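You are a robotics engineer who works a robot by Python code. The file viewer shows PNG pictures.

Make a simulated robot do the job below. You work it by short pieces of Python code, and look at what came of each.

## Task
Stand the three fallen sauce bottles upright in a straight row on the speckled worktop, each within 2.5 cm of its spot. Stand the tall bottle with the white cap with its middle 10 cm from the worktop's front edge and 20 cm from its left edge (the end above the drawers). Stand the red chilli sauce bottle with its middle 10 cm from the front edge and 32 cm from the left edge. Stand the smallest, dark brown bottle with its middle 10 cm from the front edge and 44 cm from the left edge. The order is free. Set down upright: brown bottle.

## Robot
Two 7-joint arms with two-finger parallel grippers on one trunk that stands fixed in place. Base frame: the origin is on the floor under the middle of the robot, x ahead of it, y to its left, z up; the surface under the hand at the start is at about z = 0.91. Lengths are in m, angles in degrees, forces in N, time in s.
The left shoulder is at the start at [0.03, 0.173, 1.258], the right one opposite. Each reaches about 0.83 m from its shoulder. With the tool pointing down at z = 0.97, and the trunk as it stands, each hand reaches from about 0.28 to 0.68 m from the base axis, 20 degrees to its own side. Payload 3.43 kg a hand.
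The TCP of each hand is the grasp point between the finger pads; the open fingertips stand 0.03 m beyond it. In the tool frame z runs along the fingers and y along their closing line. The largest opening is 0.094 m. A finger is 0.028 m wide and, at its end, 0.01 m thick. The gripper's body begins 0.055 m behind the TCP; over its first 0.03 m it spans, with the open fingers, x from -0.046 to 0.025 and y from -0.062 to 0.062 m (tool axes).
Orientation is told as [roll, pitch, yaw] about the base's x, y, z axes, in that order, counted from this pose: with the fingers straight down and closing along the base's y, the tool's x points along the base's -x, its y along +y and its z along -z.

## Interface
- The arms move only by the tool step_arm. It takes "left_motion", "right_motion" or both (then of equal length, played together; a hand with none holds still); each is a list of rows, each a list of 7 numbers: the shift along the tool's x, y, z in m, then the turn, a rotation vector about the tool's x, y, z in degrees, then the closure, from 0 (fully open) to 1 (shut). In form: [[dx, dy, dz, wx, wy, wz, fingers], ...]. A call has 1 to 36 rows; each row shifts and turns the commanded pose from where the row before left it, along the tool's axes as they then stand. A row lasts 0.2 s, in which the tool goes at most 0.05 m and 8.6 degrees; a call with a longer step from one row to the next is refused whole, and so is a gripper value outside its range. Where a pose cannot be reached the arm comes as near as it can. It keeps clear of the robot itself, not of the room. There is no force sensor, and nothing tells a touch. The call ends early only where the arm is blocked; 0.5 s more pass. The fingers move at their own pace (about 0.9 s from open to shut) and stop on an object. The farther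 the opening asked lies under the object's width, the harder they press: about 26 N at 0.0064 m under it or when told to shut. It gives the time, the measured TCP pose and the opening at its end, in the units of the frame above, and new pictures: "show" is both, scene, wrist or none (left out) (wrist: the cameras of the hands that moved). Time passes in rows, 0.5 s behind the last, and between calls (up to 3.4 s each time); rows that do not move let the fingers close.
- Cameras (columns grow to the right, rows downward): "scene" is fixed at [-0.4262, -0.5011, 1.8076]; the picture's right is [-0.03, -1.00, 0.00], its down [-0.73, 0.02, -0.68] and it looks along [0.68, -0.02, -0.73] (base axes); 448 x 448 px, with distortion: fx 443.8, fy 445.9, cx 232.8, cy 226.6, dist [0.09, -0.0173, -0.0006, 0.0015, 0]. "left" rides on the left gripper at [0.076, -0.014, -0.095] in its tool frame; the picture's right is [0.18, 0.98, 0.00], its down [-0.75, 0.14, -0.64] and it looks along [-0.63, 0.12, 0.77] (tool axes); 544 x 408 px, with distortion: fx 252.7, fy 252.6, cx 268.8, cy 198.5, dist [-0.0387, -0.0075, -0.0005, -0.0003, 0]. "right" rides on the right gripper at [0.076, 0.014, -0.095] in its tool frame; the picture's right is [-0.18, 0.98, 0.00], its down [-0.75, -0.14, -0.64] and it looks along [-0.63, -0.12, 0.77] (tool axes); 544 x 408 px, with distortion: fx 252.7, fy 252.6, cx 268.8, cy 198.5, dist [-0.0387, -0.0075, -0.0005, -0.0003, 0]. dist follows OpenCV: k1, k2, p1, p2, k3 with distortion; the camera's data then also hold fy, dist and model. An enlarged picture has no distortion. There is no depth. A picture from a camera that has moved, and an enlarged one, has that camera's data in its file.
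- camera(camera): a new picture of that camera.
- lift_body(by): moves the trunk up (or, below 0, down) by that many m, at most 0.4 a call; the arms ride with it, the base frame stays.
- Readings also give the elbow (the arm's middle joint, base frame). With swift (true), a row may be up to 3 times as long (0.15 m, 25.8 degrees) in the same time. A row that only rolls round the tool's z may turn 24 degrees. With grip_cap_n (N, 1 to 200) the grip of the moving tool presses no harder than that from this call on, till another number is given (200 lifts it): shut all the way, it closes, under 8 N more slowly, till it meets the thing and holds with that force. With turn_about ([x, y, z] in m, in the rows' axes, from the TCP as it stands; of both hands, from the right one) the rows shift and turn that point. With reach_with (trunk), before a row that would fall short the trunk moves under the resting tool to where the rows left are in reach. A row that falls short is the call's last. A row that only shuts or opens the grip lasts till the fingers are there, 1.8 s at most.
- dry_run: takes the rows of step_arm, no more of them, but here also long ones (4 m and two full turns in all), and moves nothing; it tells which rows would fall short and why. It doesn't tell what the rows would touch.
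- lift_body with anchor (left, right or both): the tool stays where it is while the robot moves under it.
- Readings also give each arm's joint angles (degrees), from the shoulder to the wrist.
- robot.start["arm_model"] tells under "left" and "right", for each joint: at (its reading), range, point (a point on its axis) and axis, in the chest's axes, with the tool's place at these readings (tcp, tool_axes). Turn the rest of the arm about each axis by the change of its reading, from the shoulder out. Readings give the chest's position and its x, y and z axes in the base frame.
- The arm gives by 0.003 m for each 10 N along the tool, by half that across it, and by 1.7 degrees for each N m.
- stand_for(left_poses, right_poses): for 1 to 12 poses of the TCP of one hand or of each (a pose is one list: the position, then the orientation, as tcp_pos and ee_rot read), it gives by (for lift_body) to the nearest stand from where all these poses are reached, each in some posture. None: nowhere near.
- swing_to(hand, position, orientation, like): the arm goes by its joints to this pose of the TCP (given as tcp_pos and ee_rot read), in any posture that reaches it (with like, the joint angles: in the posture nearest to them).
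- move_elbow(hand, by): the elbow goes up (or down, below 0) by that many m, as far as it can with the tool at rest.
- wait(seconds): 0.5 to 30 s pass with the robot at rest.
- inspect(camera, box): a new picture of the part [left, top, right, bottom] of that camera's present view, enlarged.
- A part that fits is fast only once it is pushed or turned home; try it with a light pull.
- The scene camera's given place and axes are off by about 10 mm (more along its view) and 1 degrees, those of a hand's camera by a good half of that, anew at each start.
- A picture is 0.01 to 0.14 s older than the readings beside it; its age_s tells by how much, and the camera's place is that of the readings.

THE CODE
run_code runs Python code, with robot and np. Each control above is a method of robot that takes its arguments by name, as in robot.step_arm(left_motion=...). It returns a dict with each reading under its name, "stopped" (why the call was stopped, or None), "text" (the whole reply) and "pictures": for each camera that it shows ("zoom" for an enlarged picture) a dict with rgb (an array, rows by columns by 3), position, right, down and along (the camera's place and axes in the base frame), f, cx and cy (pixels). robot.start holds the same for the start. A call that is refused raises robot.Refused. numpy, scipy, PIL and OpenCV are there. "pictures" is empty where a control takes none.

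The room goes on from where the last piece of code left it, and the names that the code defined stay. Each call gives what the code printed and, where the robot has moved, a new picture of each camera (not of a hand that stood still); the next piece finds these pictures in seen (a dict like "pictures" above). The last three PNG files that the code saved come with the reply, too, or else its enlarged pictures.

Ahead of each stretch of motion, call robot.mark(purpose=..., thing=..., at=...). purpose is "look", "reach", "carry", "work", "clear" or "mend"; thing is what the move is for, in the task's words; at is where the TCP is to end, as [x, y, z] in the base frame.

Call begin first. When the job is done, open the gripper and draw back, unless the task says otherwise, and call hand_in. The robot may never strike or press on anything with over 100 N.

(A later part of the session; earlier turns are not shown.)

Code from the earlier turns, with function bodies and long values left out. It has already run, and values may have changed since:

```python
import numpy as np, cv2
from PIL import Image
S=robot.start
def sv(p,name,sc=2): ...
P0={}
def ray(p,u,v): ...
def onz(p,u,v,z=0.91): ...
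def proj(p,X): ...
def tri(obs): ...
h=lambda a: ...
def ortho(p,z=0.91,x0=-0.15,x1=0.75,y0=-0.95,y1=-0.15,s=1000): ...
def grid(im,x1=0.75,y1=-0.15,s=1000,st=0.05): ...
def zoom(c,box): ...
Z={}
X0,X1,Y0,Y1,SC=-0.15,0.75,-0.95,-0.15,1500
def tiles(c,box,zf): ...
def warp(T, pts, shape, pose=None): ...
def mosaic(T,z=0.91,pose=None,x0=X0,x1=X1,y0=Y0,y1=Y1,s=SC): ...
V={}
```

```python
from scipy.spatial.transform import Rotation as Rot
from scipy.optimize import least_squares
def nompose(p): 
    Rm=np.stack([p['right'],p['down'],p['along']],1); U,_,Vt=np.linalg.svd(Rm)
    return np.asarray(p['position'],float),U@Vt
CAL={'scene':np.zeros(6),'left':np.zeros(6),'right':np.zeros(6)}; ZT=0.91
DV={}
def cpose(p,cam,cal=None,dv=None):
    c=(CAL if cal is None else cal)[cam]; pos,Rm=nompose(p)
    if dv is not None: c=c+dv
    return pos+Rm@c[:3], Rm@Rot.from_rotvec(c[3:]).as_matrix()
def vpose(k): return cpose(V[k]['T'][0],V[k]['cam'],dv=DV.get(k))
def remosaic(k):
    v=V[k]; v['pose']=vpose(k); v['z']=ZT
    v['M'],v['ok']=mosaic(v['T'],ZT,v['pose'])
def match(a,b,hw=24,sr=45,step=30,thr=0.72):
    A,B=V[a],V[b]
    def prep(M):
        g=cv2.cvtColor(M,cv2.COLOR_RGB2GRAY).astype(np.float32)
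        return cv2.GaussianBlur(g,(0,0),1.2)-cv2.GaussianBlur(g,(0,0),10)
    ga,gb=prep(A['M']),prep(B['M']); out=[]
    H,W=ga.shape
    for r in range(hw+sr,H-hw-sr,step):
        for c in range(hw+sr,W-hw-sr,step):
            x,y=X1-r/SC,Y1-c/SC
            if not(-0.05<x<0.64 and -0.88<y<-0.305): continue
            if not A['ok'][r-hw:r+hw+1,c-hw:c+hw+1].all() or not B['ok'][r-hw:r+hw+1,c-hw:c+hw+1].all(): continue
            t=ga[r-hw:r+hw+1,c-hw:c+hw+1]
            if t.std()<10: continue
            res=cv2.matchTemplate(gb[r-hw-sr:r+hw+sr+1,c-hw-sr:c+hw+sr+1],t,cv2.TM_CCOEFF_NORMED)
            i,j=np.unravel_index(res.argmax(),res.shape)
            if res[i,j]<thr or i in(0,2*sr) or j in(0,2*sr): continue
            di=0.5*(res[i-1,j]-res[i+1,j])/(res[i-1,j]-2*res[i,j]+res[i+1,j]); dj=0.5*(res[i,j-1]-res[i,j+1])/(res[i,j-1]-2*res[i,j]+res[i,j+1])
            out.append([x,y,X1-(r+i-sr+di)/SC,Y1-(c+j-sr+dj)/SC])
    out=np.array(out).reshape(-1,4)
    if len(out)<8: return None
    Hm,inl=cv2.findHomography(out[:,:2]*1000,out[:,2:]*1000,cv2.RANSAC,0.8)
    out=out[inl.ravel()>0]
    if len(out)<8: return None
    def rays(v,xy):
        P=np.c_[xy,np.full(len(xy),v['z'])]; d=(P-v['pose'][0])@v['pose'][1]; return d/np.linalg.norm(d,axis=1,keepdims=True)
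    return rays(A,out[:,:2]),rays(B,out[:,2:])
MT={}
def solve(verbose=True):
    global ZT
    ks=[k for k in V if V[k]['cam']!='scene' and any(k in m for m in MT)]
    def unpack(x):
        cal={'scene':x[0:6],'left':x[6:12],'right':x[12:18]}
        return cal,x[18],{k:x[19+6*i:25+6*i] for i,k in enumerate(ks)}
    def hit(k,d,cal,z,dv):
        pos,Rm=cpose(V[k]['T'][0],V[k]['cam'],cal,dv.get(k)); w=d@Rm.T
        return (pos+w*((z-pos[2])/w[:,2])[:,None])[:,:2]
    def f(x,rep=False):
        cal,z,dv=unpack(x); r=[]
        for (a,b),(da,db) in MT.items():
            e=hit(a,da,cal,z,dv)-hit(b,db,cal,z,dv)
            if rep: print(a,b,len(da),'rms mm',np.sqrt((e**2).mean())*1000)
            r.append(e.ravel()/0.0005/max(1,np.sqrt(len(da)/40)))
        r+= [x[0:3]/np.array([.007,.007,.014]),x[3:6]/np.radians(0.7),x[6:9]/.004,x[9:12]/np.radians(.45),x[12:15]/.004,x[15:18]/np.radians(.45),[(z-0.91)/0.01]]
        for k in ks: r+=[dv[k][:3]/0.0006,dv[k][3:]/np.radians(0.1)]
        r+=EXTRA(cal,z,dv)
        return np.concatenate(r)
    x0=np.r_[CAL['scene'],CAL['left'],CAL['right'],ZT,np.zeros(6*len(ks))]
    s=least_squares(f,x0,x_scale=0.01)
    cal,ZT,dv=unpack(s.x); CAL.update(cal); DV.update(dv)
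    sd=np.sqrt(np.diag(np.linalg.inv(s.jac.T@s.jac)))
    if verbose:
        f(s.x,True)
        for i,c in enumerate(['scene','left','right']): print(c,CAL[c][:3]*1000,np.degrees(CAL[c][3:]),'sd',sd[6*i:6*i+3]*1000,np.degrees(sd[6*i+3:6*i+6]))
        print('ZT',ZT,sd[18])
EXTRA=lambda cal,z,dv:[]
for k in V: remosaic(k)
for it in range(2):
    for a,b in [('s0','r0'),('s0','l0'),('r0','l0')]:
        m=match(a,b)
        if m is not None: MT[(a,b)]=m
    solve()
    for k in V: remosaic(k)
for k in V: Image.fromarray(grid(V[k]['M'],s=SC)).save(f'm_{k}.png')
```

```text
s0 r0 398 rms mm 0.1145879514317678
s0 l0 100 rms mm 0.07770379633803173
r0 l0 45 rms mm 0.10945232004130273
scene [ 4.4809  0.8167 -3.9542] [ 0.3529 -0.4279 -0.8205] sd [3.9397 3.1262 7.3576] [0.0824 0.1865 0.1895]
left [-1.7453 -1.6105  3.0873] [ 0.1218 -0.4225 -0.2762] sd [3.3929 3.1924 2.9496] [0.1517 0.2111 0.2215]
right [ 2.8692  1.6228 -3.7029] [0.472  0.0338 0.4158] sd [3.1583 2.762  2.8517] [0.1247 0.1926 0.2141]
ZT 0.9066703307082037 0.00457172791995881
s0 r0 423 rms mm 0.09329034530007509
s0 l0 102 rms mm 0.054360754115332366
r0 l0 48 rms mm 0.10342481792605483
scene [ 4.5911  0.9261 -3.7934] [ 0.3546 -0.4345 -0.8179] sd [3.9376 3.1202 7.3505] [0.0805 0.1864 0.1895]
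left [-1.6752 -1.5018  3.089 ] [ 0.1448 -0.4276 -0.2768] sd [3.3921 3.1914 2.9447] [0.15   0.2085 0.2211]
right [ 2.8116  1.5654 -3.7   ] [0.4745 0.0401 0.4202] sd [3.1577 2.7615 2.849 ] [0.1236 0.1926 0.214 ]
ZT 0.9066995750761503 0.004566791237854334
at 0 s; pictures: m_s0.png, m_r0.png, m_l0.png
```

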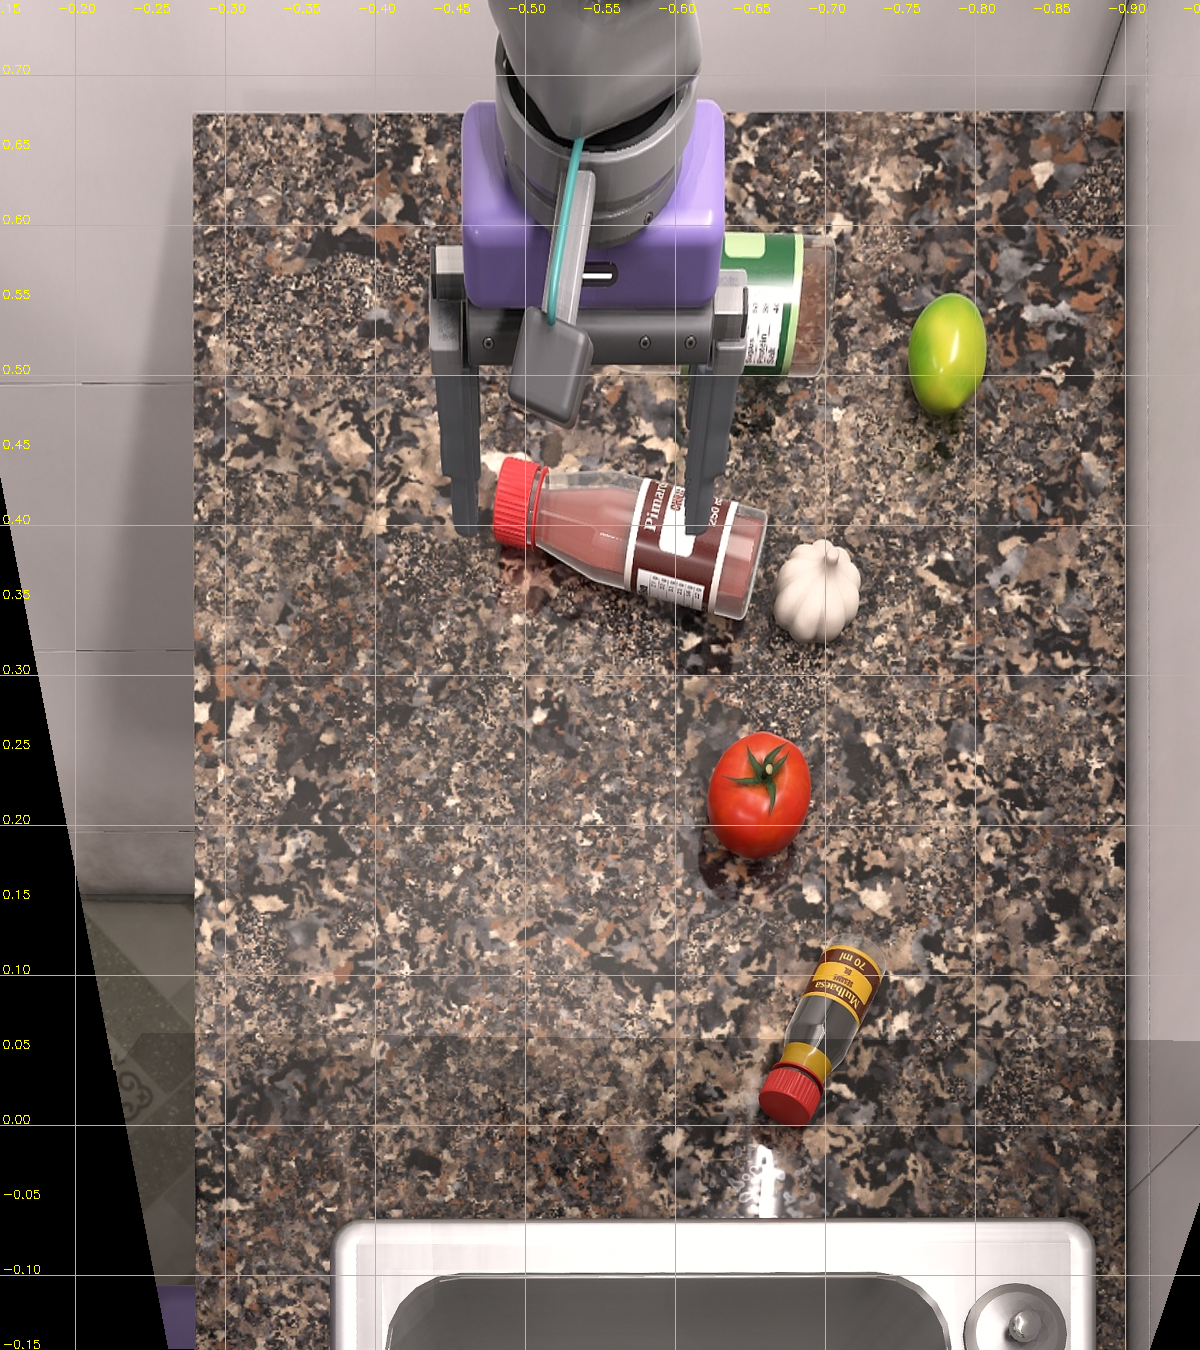

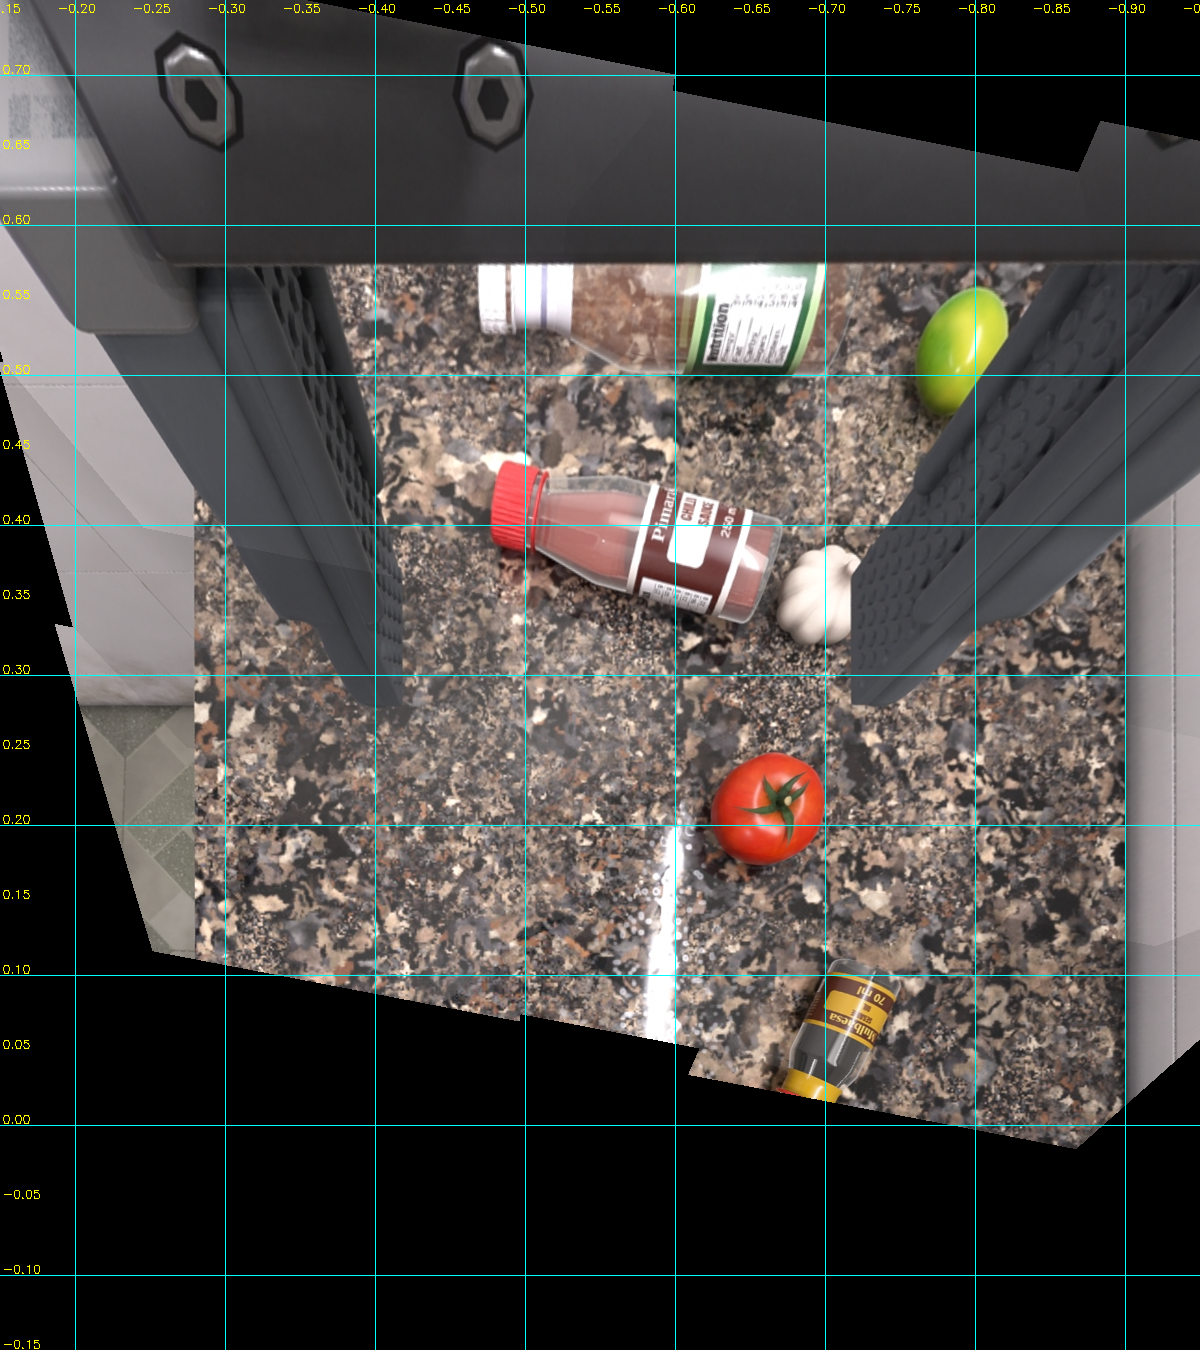

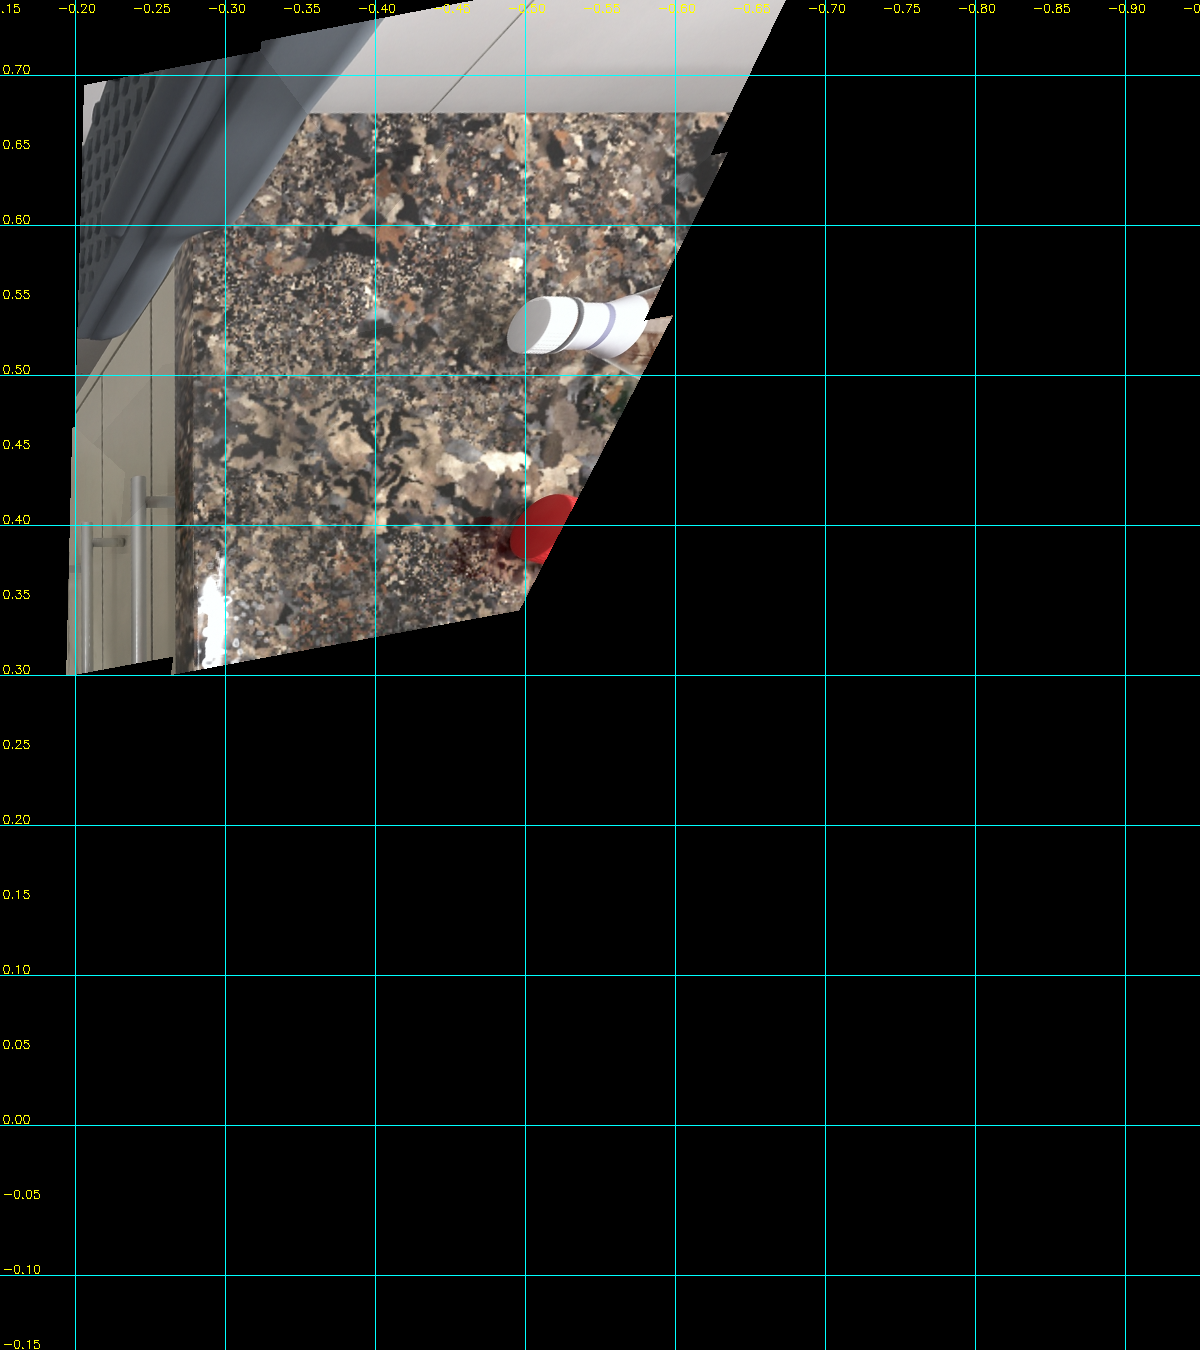

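```python
def local(k,z,cx,cy,hw=0.14,s=3000,pts=()):
    x1,y1=cx+hw,cy+hw
    M,_=mosaic(V[k]['T'],z,vpose(k),cx-hw,x1,cy-hw,y1,s)
    M=M.copy(); H,W=M.shape[:2]
    for x in np.arange(np.ceil((cx-hw)/0.02)*0.02,x1,0.02):
        r=int(round((x1-x)*s)); cv2.putText(M,f'{x:.2f}',(2,r-2),0,0.45,(255,255,0),1)
        for y in np.arange(np.ceil((cy-hw)/0.02)*0.02,y1,0.02):
            c=int(round((y1-y)*s)); cv2.drawMarker(M,(c,r),(0,255,255),cv2.MARKER_CROSS,7,1)
    for y in np.arange(np.ceil((cy-hw)/0.02)*0.02,y1,0.02):
        c=int(round((y1-y)*s)); cv2.putText(M,f'{y:.2f}',(c-22,12),0,0.45,(255,255,0),1)
    for q in pts: cv2.circle(M,(int(round((y1-q[1])*s)),int(round((x1-q[0])*s))),3,(0,255,0),-1)
    return M
Image.fromarray(np.hstack([local(k,ZT+0.03,0.52,-0.58) for k in ['s0','r0','l0']])).save('a.png')
Image.fromarray(np.hstack([local(k,ZT+0.027,0.37,-0.57,0.12) for k in ['s0','r0']])).save('b.png')
Image.fromarray(np.hstack([local(k,ZT+0.02,0.05,-0.70,0.08,5000) for k in ['s0','r0']])).save('c.png')
```

```text
at 0 s; pictures: b.png, c.png
```

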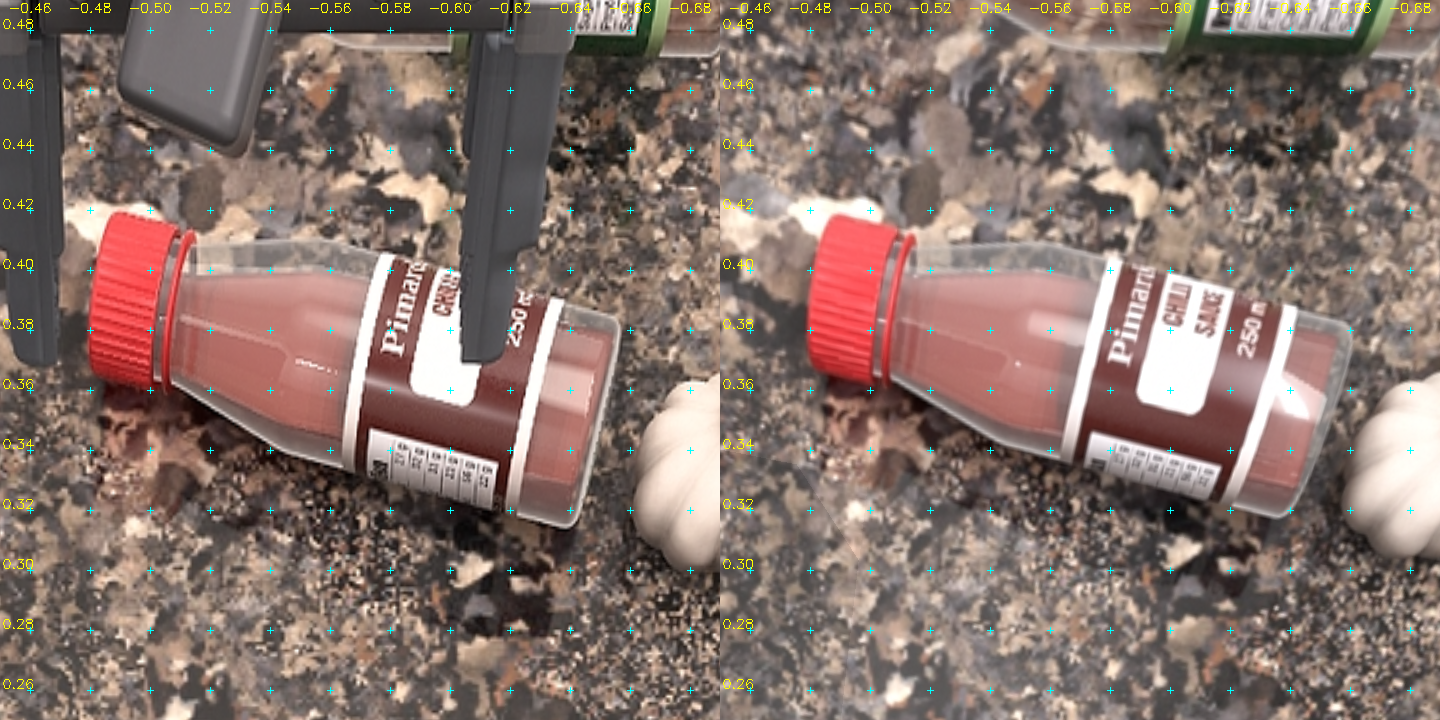

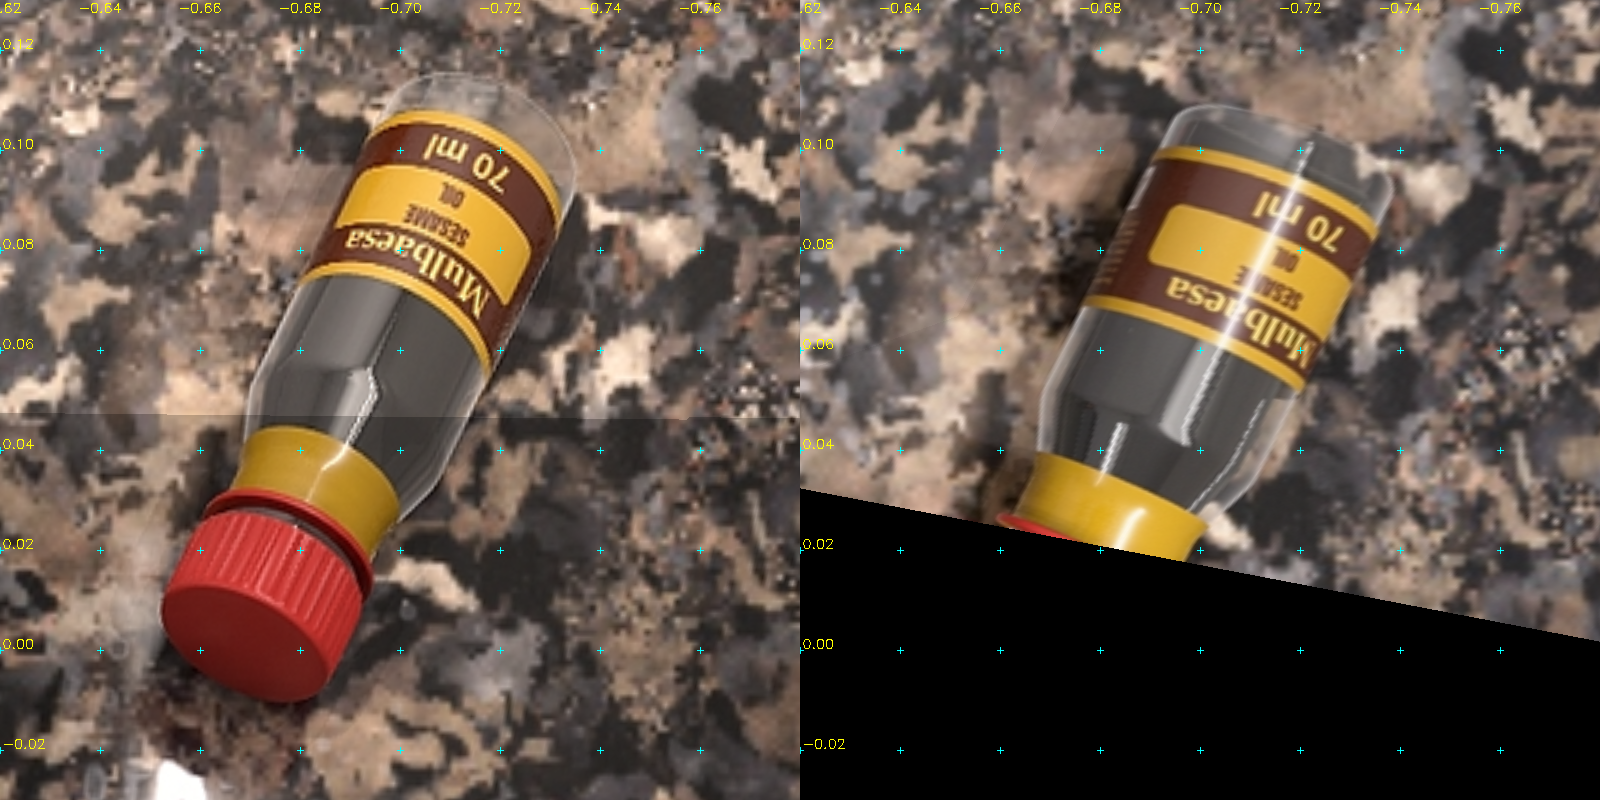

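View /workdir/runs/start0/a.png

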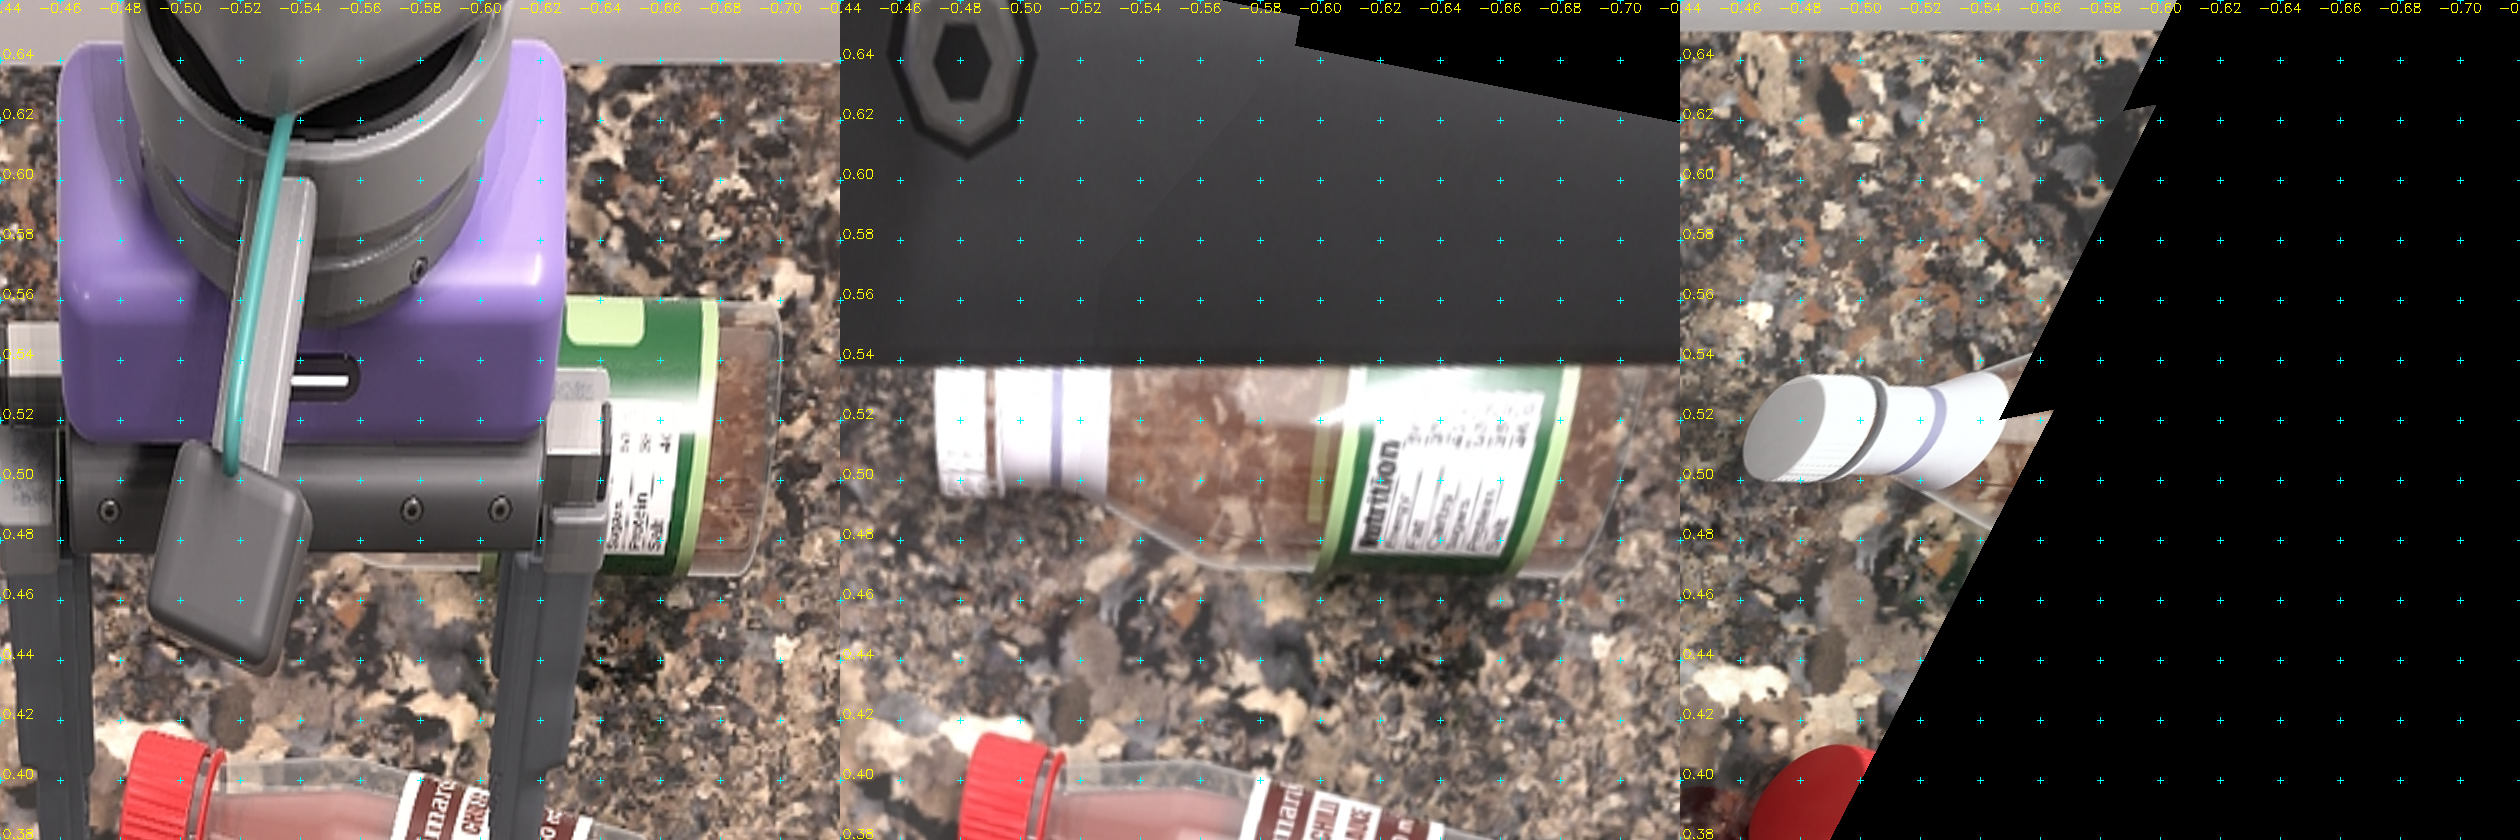

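```python
R0=np.diag([-1.,1,-1])
def rpy2R(e): return Rot.from_euler('xyz',e,degrees=True).as_matrix()@R0
def R2rpy(Rm): return Rot.from_matrix(Rm@R0.T).as_euler('xyz',degrees=True)
AM=S['arm_model']['right']
def fk(q,chest=np.array([0,0,1.258])):
    T=np.eye(4); pts=[]
    for i in range(7):
        ax=np.array(AM['axis'][i]); ax/=np.linalg.norm(ax); p=np.array(AM['point'][i])
        pts.append(T[:3,:3]@p+T[:3,3]+chest)
        Rm=Rot.from_rotvec(ax*np.radians(q[i]-AM['at'][i])).as_matrix()
        A=np.eye(4);A[:3,:3]=Rm;A[:3,3]=p-Rm@p; T=T@A
    return T[:3,:3]@np.array(AM['tcp'])+T[:3,3]+chest, T[:3,:3]@np.array(AM['tool_axes']).T, np.array(pts)
LO,HI=np.array(AM['range']).T
def ik(p,Rm,q0,w=0.002,chest=np.array([0,0,1.258])):
    def f(q):
        a,b,_=fk(q,chest); return np.r_[(a-p)*1000,np.degrees(Rot.from_matrix(b@Rm.T).as_rotvec())*3,(q-q0)*w]
    s=least_squares(f,np.clip(q0,LO+3.1,HI-3.1),bounds=(LO+3,HI-3)); return s.x,np.linalg.norm(s.fun[:6])
zup=np.array([0,0,1.])
def Rpick(a,th,side=-1):
    # a: base->cap; side -1: cap toward tool -x (camera on the base side)
    t=np.radians(th); z=-np.cos(t)*zup-np.sin(t)*a; x=side*(np.cos(t)*a-np.sin(t)*zup)
    return np.stack([x,np.cross(z,x),z],1)
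def Rplace(psi,th,side=-1):
    t=np.radians(th); d=np.array([np.cos(np.radians(psi)),np.sin(np.radians(psi)),0])
    z=np.cos(t)*d-np.sin(t)*zup; x=side*(np.cos(t)*zup+np.sin(t)*d)
    return np.stack([x,np.cross(z,x),z],1)
B={'white':dict(base=np.array([0.5145,-0.695]),cap=np.array([0.516,-0.473]),r=0.0315,s=0.088,spot=np.array([0.475,-0.380])),
   'red':dict(base=np.array([0.351,-0.649]),cap=np.array([0.394,-0.482]),r=0.0265,s=0.07,spot=np.array([0.355,-0.380])),
   'brown':dict(base=np.array([0.1005,-0.7165]),cap=np.array([0.001,-0.669]),r=0.020,s=0.046,spot=np.array([0.235,-0.380]))}
def axis(b):
    a=np.r_[b['cap']-b['base'],0]; return a/np.linalg.norm(a)
q=np.array(AM['at'])
from scipy.spatial.transform import Slerp
def follow(q,p0,Ra,p1,Rb,n=14,lift=0.0):
    sl=Slerp([0,1],Rot.from_matrix([Ra,Rb])); worst=0; Q=[]
    for t in np.linspace(0,1,n)[1:]:
        q,e=ik(p0+(p1-p0)*t+zup*lift*np.sin(np.pi*t),sl(t).as_matrix(),q); worst=max(worst,e); Q.append(q)
    return q,worst,np.array(Q)
for side in (-1,1):
    q=np.array(AM['at']); p,Rm,_=fk(q)
    for nm,psi in [('white',-35),('red',-45),('brown',-60)]:
        b=B[nm]; a=axis(b); g=np.r_[b['base'],ZT+0.038]+a*b['s']; Rg=Rpick(a,30,side)
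        q,e,Q=follow(q,p,Rm,g,Rg,lift=0.05); print(side,nm,'pick',q.round(0),round(e,2),R2rpy(Rg).round(0),'elbow',fk(q)[2][3].round(2))
        p=np.r_[b['spot'],ZT+b['s']]; Rm=Rplace(psi,30,side)
        q,e,Q=follow(q,g,Rg,p,Rm,lift=0.08); print(side,nm,'place',q.round(0),round(e,2),R2rpy(Rm).round(0),'elbow',fk(q)[2][3].round(2))
```

```text
-1 white pick [ 38.  71.   4.  43. -60.  49. -92.] 0.0 [ 0. 30. 90.] elbow [ 0.28 -0.38  1.26]
-1 white place [  3.  55. -27. 124.  15. -61.   4.] 0.0 [ -0. -60. -35.] elbow [ 0.31 -0.26  1.4 ]
-1 red pick [ 26.  53. -25.  88. -58.  27. -62.] 0.0 [ 0. 30. 76.] elbow [ 0.27 -0.36  1.37]
-1 red place [  9.  60. -25. 140.  20. -82.  12.] 0.0 [  0. -60. -45.] elbow [ 0.32 -0.27  1.36]
-1 brown pick [126.  54.  47.  86.  -7.  23. 103.] 5.03 [  0.  30. 154.] elbow [-0.11 -0.46  1.33]
-1 brown place [  40.   71.   -3.  144.   25. -112.    7.] 46.55 [  0. -60. -60.] elbow [ 0.27 -0.39  1.25]
1 white pick [ 28.  72. -24.  43. -29.  42.  78.] 0.0 [  0. -30. -90.] elbow [ 0.3  -0.35  1.26]
1 white place [ 25.  51.  -2. 124.  15. -67. 163.] 0.0 [  0.  60. 145.] elbow [ 0.28 -0.34  1.38]
1 red pick [ 17.  59. -41.  88. -32.  20. 100.] 0.0 [   0.  -30. -104.] elbow [ 0.3  -0.32  1.36]
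1 red place [ 35.  55.   1. 140.  15. -89. 169.] 0.0 [  0.  60. 135.] elbow [ 0.26 -0.38  1.35]
1 brown pick [126.  55.  49.  85. 161. -24. 114.] 29.88 [  0. -30. -26.] elbow [-0.11 -0.46  1.33]
1 brown place [-49. 115. -63. 144. 161.  32. 127.] 56.83 [  0.  60. 120.] elbow [0.24 0.06 1.18]
at 0 s; pictures: none, as the robot has not moved
```

```python
rng=np.random.default_rng(0)
MID=(LO+HI)/2; HALF=(HI-LO)/2
def best_ik(p,Rm,q0s,chest=np.array([0,0,1.258])):
    res=[]
    for q0 in q0s:
        def f(q):
            a,b,_=fk(q,chest); return np.r_[(a-p)*1000,np.degrees(Rot.from_matrix(b@Rm.T).as_rotvec())*3,2*((q-MID)/HALF)**4]
        s=least_squares(f,np.clip(q0,LO+1,HI-1),bounds=(LO,HI),max_nfev=60)
        res.append((np.linalg.norm(s.fun[:6]),np.min(HALF-abs(s.x-MID)),s.x))
    res=[r for r in res if r[0]<1.5]
    return max(res,key=lambda r:r[1]) if res else None
b=B['brown']
for side in (-1,1):
  for psi in range(-150,181,30):
    p=np.r_[b['spot'],ZT+b['s']]; Rm=Rplace(psi,32,side)
    r=best_ik(p,Rm,[np.array([30,50,0,120,j5,j6,j7]) for j5,j6,j7 in [(0,-60,0),(80,-60,90),(-80,-60,-90),(80,60,90),(-80,60,-90),(80,-60,-90),(-80,60,90)]])
    print(side,psi,None if r is None else (round(r[1]),r[2].round(0),fk(r[2])[2][3].round(2)))
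```

```text
-1 -150 (38, array([ 28.,  59.,   2., 108., 118., -77.,   6.]), array([ 0.29, -0.35,  1.34]))
-1 -120 (23, array([ 10.,  61., -13., 124.,  98., -64.,  12.]), array([ 0.32, -0.27,  1.36]))
-1 -90 (8, array([ 11.,  64., -13., 139.,  65., -75.,  25.]), array([ 0.33, -0.27,  1.34]))
-1 -60 None
-1 -30 None
-1 0 (8, array([ 75.,  49.,  -8., 139., -67., -69., -28.]), array([ 0.09, -0.48,  1.34]))
-1 30 (24, array([  75.,   46.,   -7.,  123., -103.,  -57.,  -10.]), array([ 0.09, -0.47,  1.36]))
-1 60 (38, array([  47.,   54.,  -35.,  107., -118.,  -77.,   -6.]), array([ 0.21, -0.43,  1.34]))
-1 90 (33, array([  96.,   64.,   48.,   94.,  -23.,   72., -132.]), array([ 0.03, -0.5 ,  1.27]))
-1 120 (26, array([  82.,   67.,   46.,   86.,  -35.,   89., -140.]), array([ 0.1 , -0.49,  1.25]))
-1 150 (27, array([  6.,  83., -67.,  86.,  34.,  88., 141.]), array([ 0.35, -0.24,  1.26]))
-1 180 (31, array([ -7.,  87., -67.,  94.,  24.,  72., 130.]), array([ 0.35, -0.17,  1.26]))
1 -150 (39, array([  4.,  64., -28., 108., -40.,  58.,  -9.]), array([ 0.33, -0.25,  1.35]))
1 -120 (23, array([-13.,  71., -37., 124., -64.,  40.,   3.]), array([ 0.34, -0.15,  1.35]))
1 -90 (8, array([  -7.,   71.,  -29.,  139., -113.,   58.,   34.]), array([ 0.34, -0.18,  1.34]))
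1 -60 None
1 -30 None
1 0 (8, array([ 92.,  49.,   9., 139., -68., -56., 146.]), array([ 0.03, -0.49,  1.34]))
1 30 (24, array([ 70.,  46., -13., 123.,  79.,  61., -11.]), array([ 0.11, -0.47,  1.36]))
1 60 (40, array([ 66.,  48.,  -9., 107.,  47.,  63.,   4.]), array([ 0.13, -0.47,  1.35]))
1 90 (45, array([65., 52.,  1., 94., 16., 70., 16.]), array([ 0.15, -0.47,  1.33]))
1 120 (36, array([51., 56., -5., 86.,  1., 79.,  9.]), array([ 0.21, -0.44,  1.32]))
1 150 (36, array([ 26.,  62., -27.,  86.,  -1.,  79.,  -9.]), array([ 0.29, -0.35,  1.32]))
1 180 (46, array([  9.,  67., -37.,  94., -10.,  69., -21.]), array([ 0.33, -0.27,  1.33]))
at 0 s; pictures: none, as the robot has not moved
```

```python
Z['fa']=zoom('right',[135,150,225,218]); Z['fb']=zoom('right',[315,118,405,186])
def tool_pose(r,h='right'): return np.array(r[h+'_tcp_pos'],float),rpy2R(r[h+'_ee_rot'])
def cproj(p,cam,X,dv=None):
    pos,Rm=cpose(p,cam,dv=dv); c=(np.atleast_2d(X)-pos)@Rm
    return np.c_[p['f']*c[:,0]/c[:,2]+p['cx'],p['f']*c[:,1]/c[:,2]+p['cy']]
tp,tR=tool_pose(S)
ims=[]
for k,sg in(('fa',-1),('fb',1)):
    im=cv2.resize(np.asarray(Z[k]['rgb']).astype(np.uint8),None,fx=2,fy=2,interpolation=cv2.INTER_CUBIC)
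    im=(255*(im/255.)**0.6).astype(np.uint8)
    pts=np.array([[x,sg*0.0469,z] for x,z in[(0.014,0),(0.014,0.03),(0,0.03),(-0.014,0.03),(-0.014,0)]])
    uv=cproj(Z[k],'right',tp+pts@tR.T)*2+0.5
    for u,v in uv: cv2.circle(im,(int(u),int(v)),3,(255,0,0),-1)
    Image.fromarray(im).save(k+'.png'); print(uv)
```

```text
[[338.7169 394.5583]
 [534.0746  34.5578]
 [645.3161 269.6398]
 [744.7017 479.6673]
 [608.0599 867.8952]]
[[500.8914 390.3453]
 [318.1094  70.5453]
 [320.0194 342.5004]
 [321.7117 583.4561]
 [480.6066 951.1969]]
at 0 s; pictures: fa.png, fb.png
```

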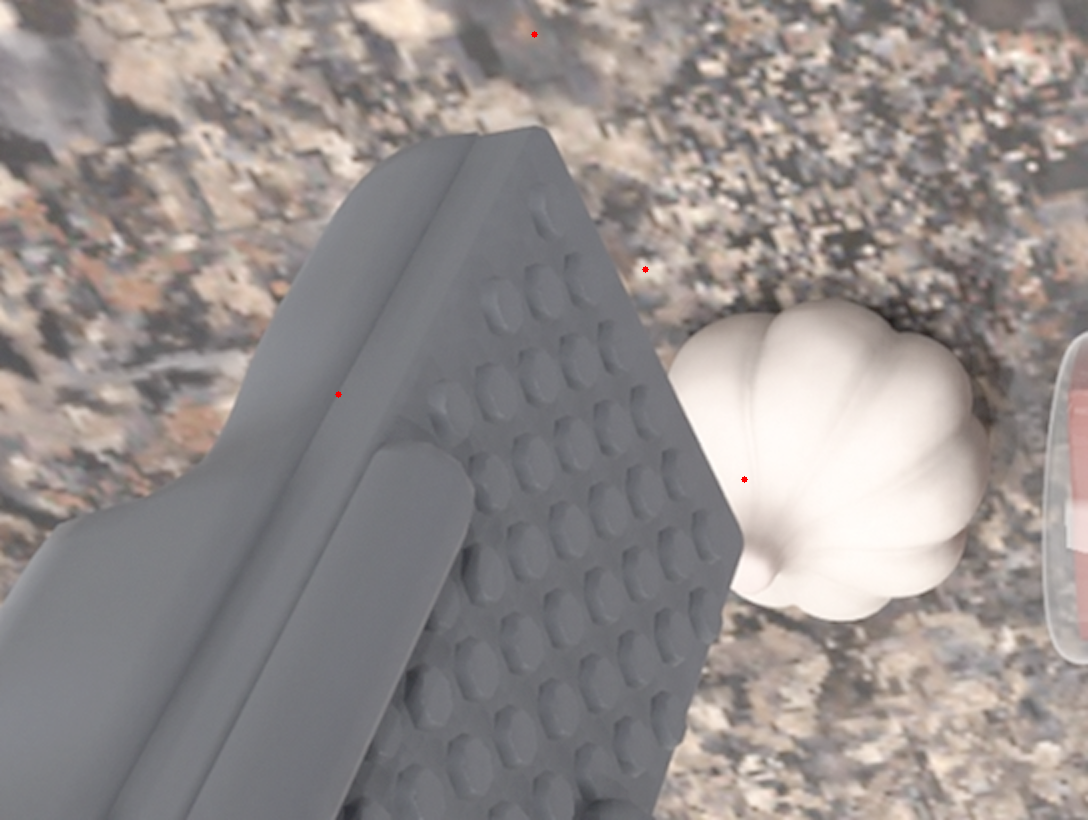

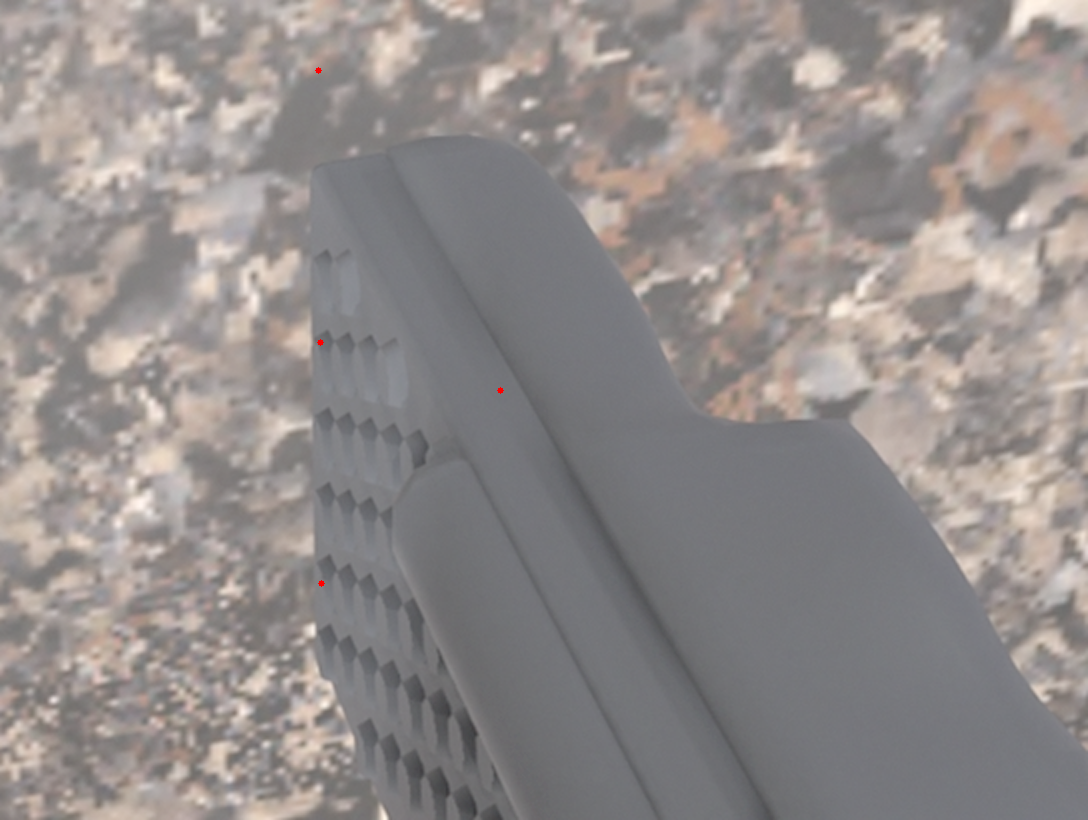

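```python
TIPS=[('fa',-1,540,127),('fa',-1,743,541),('fb',1,313,168),('fb',1,318,655)]
tp0,tR0=tool_pose(S)
def tips(cal,g=0.0474):
    out=[]
    for k,sg,u,v in TIPS:
        p=Z[k]; pos,Rm=cpose(p,'right',cal)
        d=Rm@np.array([((u-.5)/2-p['cx'])/p['f'],((v-.5)/2-p['cy'])/p['f'],1])
        o=tR0.T@(pos-tp0); d=tR0.T@d
        out.append(o+d*(sg*g-o[1])/d[1])
    return np.array(out)
print(tips(CAL)); print(tips({'right':np.zeros(6)})); 
pos,Rm=nompose(Z['fa']); print('cam in tool',tR0.T@(pos-tp0))
def EXTRA(cal,z,dv):
    t=tips(cal)
    return [np.array([(t[:,2].mean()-0.03)/0.002,t[:,0].mean()/0.0012,(t[:2,2].mean()-t[2:,2].mean())/0.002,(t[:2,0].mean()-t[2:,0].mean())/0.0015,(t[0,2]-t[1,2])/0.001,(t[2,2]-t[3,2])/0.001])]
solve(); print(tips(CAL))
```

```text
[[ 0.0104 -0.0474  0.0273]
 [-0.0164 -0.0474  0.0277]
 [ 0.0075  0.0474  0.0334]
 [-0.0208  0.0474  0.0332]]
[[ 0.0121 -0.0474  0.0235]
 [-0.0135 -0.0474  0.0239]
 [-0.0022  0.0474  0.053 ]
 [-0.0333  0.0474  0.0518]]
cam in tool [ 0.0751  0.0145 -0.097 ]
s0 r0 423 rms mm 0.09313626378878173
s0 l0 102 rms mm 0.05325247934393042
r0 l0 48 rms mm 0.1040589480992117
scene [ 3.0008  3.6387 -5.9216] [ 0.349  -0.3796 -0.7449] sd [2.5209 2.0137 5.694 ] [0.0799 0.1593 0.1578]
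left [-0.4549 -3.3749  1.9155] [ 0.1654 -0.4875 -0.196 ] sd [3.0455 2.6909 2.2304] [0.149  0.1874 0.196 ]
right [ 3.1929 -1.4436 -5.6845] [ 0.4889 -0.0119  0.493 ] sd [0.5473 1.3548 1.4383] [0.1226 0.1646 0.178 ]
ZT 0.9062210166346728 0.0035775197753590434
[[ 0.013  -0.0474  0.0296]
 [-0.0141 -0.0474  0.0299]
 [ 0.0131  0.0474  0.0296]
 [-0.0144  0.0474  0.0296]]
at 0 s; pictures: none, as the robot has not moved
```

```python
CAMT=np.array([0.076,0.014,-0.095])
tp0=nompose(Z['fa'])[0]-tR0@CAMT
solve(); print(tips(CAL))
CMD={'p':np.array([0.1472,-0.5262,1.2194]),'R':np.eye(3)@R0,'g':0.0}
from scipy.interpolate import CubicSpline
def bez(P,t):
    P=[np.asarray(p,float) for p in P]
    while len(P)>1: P=[P[i]*(1-t)+P[i+1]*t for i in range(len(P)-1)]
    return P[0]
def sm(t,a=0.,b=1.):
    t=np.clip((t-a)/(b-a),0,1); return t*t*(3-2*t)
def timed(fn,vmax=0.044,wmax=8.0,acc=2.5,dec=2.5,end_v=0.0):
    # fn(t)->(p,R); rows at even, eased pace
    ts=np.linspace(0,1,400); P=[fn(t) for t in ts]
    d=[max(np.linalg.norm(P[i+1][0]-P[i][0])/vmax,np.degrees(Rot.from_matrix(P[i][1].T@P[i+1][1]).magnitude())/wmax) for i in range(len(ts)-1)]
    L=np.r_[0,np.cumsum(d)]; n=1
    while True:
        k=np.arange(n)+0.5
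        w=np.minimum(1,np.minimum(k/acc if acc else 1+0*k,(n-k)/dec if dec else 1+0*k))
        if w.sum()>=L[-1]: break
        n+=1
    c=np.cumsum(w)/w.sum()*L[-1]
    tt=np.interp(c,L+np.arange(len(L))*1e-9,ts)
    return [fn(t) for t in tt]
def curve(P,Ra,Rb,r0=0.,r1=1.,**kw):
    rv=Rot.from_matrix(Ra.T@Rb).as_rotvec()
    def e(t):
        t=np.clip((t-r0)/(r1-r0),0,1); return 0.5*t+0.5*sm(t)
    return timed(lambda t:(bez(P,t),Ra@Rot.from_rotvec(rv*e(t)).as_matrix()),**kw)
def rows_of(path,grip,start=None):
    p,Rm=(CMD['p'],CMD['R']) if start is None else start
    g=np.broadcast_to(grip,(len(path),)); rows=[]
    for (pp,RR),gg in zip(path,g):
        rows.append([*map(float,Rm.T@(pp-p)),*map(float,np.degrees(Rot.from_matrix(Rm.T@RR).as_rotvec())),float(gg)]); p,Rm=pp,RR
    return rows
def go(path,grip,**kw):
    global LAST
    r=robot.step_arm(right_motion=rows_of(path,grip),**kw); LAST=r
    CMD['p'],CMD['R']=path[-1]; CMD['g']=float(np.broadcast_to(grip,(len(path),))[-1])
    p,Rm=tool_pose(r)
    print('stopped',r['stopped'],'t',r['t'],'tcp',p,'err mm',(p-CMD['p'])*1000,'rot err',np.degrees(Rot.from_matrix(Rm@CMD['R'].T).as_rotvec()),'width',r['right_width'],'q',r['right_joint angles'],'elbow',r['right_elbow'],'chest',r.get('chest position'))
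    return r
B['white'].update(sc=0.088,h=0.040,psi=65); B['red'].update(sc=0.070,h=0.038,psi=85); B['brown'].update(sc=0.040,h=0.0365,psi=135)
TH=30
def gpose(b):
    a=axis(b); off=b['h']-b['r']; s=b['sc']+off*np.tan(np.radians(TH))
    return np.r_[b['base'],ZT+b['h']]+a*s,Rpick(a,TH,1),off,s
def ppose(b):
    _,_,off,s=gpose(b); d=np.array([np.cos(np.radians(b['psi'])),np.sin(np.radians(b['psi'])),0])
    return np.r_[b['spot'],ZT+s]-d*off,Rplace(b['psi'],TH,1)
seq=[]
for nm in['brown','white','red']:
    g,Rg,_,_=gpose(B[nm]); p,Rp=ppose(B[nm]); print(nm,g,R2rpy(Rg),p,R2rpy(Rp))
    seq+=[(g+zup*0.08,Rg),(g,Rg),(g+zup*0.07,Rg),(p+zup*0.05,Rp),(p,Rp),(p-Rp[:,2]*0.09,Rp)]
r=robot.dry_run(right_motion=rows_of(seq,0)); print(r['text'])
```

```text
s0 r0 423 rms mm 0.09248574852402525
s0 l0 102 rms mm 0.05271095762842417
r0 l0 48 rms mm 0.10358129286884558
scene [ 2.5473  2.19   -5.565 ] [ 0.3472 -0.3873 -0.7574] sd [2.5201 2.0138 5.6939] [0.08   0.1594 0.1579]
left [-0.4365 -2.4573  1.3091] [ 0.1597 -0.4823 -0.214 ] sd [3.0456 2.6902 2.23  ] [0.149  0.1874 0.1961]
right [ 3.8464 -0.1151 -6.2482] [ 0.486  -0.0039  0.4815] sd [0.5475 1.3548 1.4382] [0.1227 0.1647 0.1781]
ZT 0.9079268196136526 0.0035774870377465974
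[[ 0.0132 -0.0474  0.0304]
 [-0.014  -0.0474  0.0307]
 [ 0.0132  0.0474  0.0303]
 [-0.0142  0.0474  0.0303]]
brown [ 0.0558 -0.6952  0.9444] [  0.     -30.     -25.5192] [ 0.2467 -0.3917  0.9575] [ -0.  60. -45.]
white [ 0.5151 -0.6021  0.9479] [  0.     -30.     -90.3871] [ 0.4714 -0.3877  1.0008] [   0.   60. -115.]
red [ 0.3701 -0.5748  0.9459] [   0.      -30.     -104.4392] [ 0.354  -0.3915  0.9846] [  0.  60. -95.]
every row is in reach
at 0 s; pictures: scene
```

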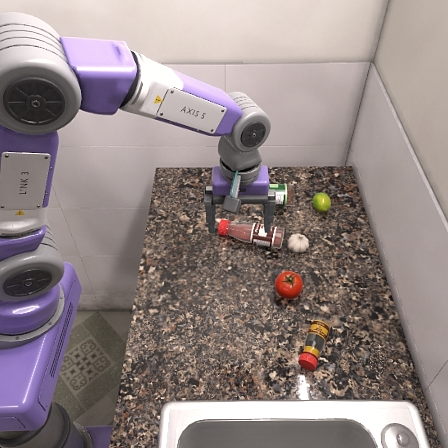

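```python
g,Rg,_,_=gpose(B['brown']); pre=g-Rg[:,2]*0.075
path=curve([CMD['p'],pre-Rg[:,2]*0.10,pre],CMD['R'],Rg,0,0.9)
print(len(path), robot.dry_run(right_motion=rows_of(path,0.2))['text'])
robot.mark(purpose='reach',thing='smallest, dark brown bottle',at=[float(v) for v in g])
r=go(path,0.2)
```

```text
10 every row is in reach
stopped None t 2.4 tcp [ 0.0217 -0.6797  1.0091] err mm [-0.2639 -0.6921 -0.2787] rot err [ 0.1563 -0.0746  0.1192] width 0.0748 q [95.7, 34.9, -9.4, 93.1, 63.4, 44.2, -126.7] elbow [-0.0016, -0.4552, 1.4131] chest [0.0006, 0.0001, 1.258]
at 2 s; pictures: scene, right
```

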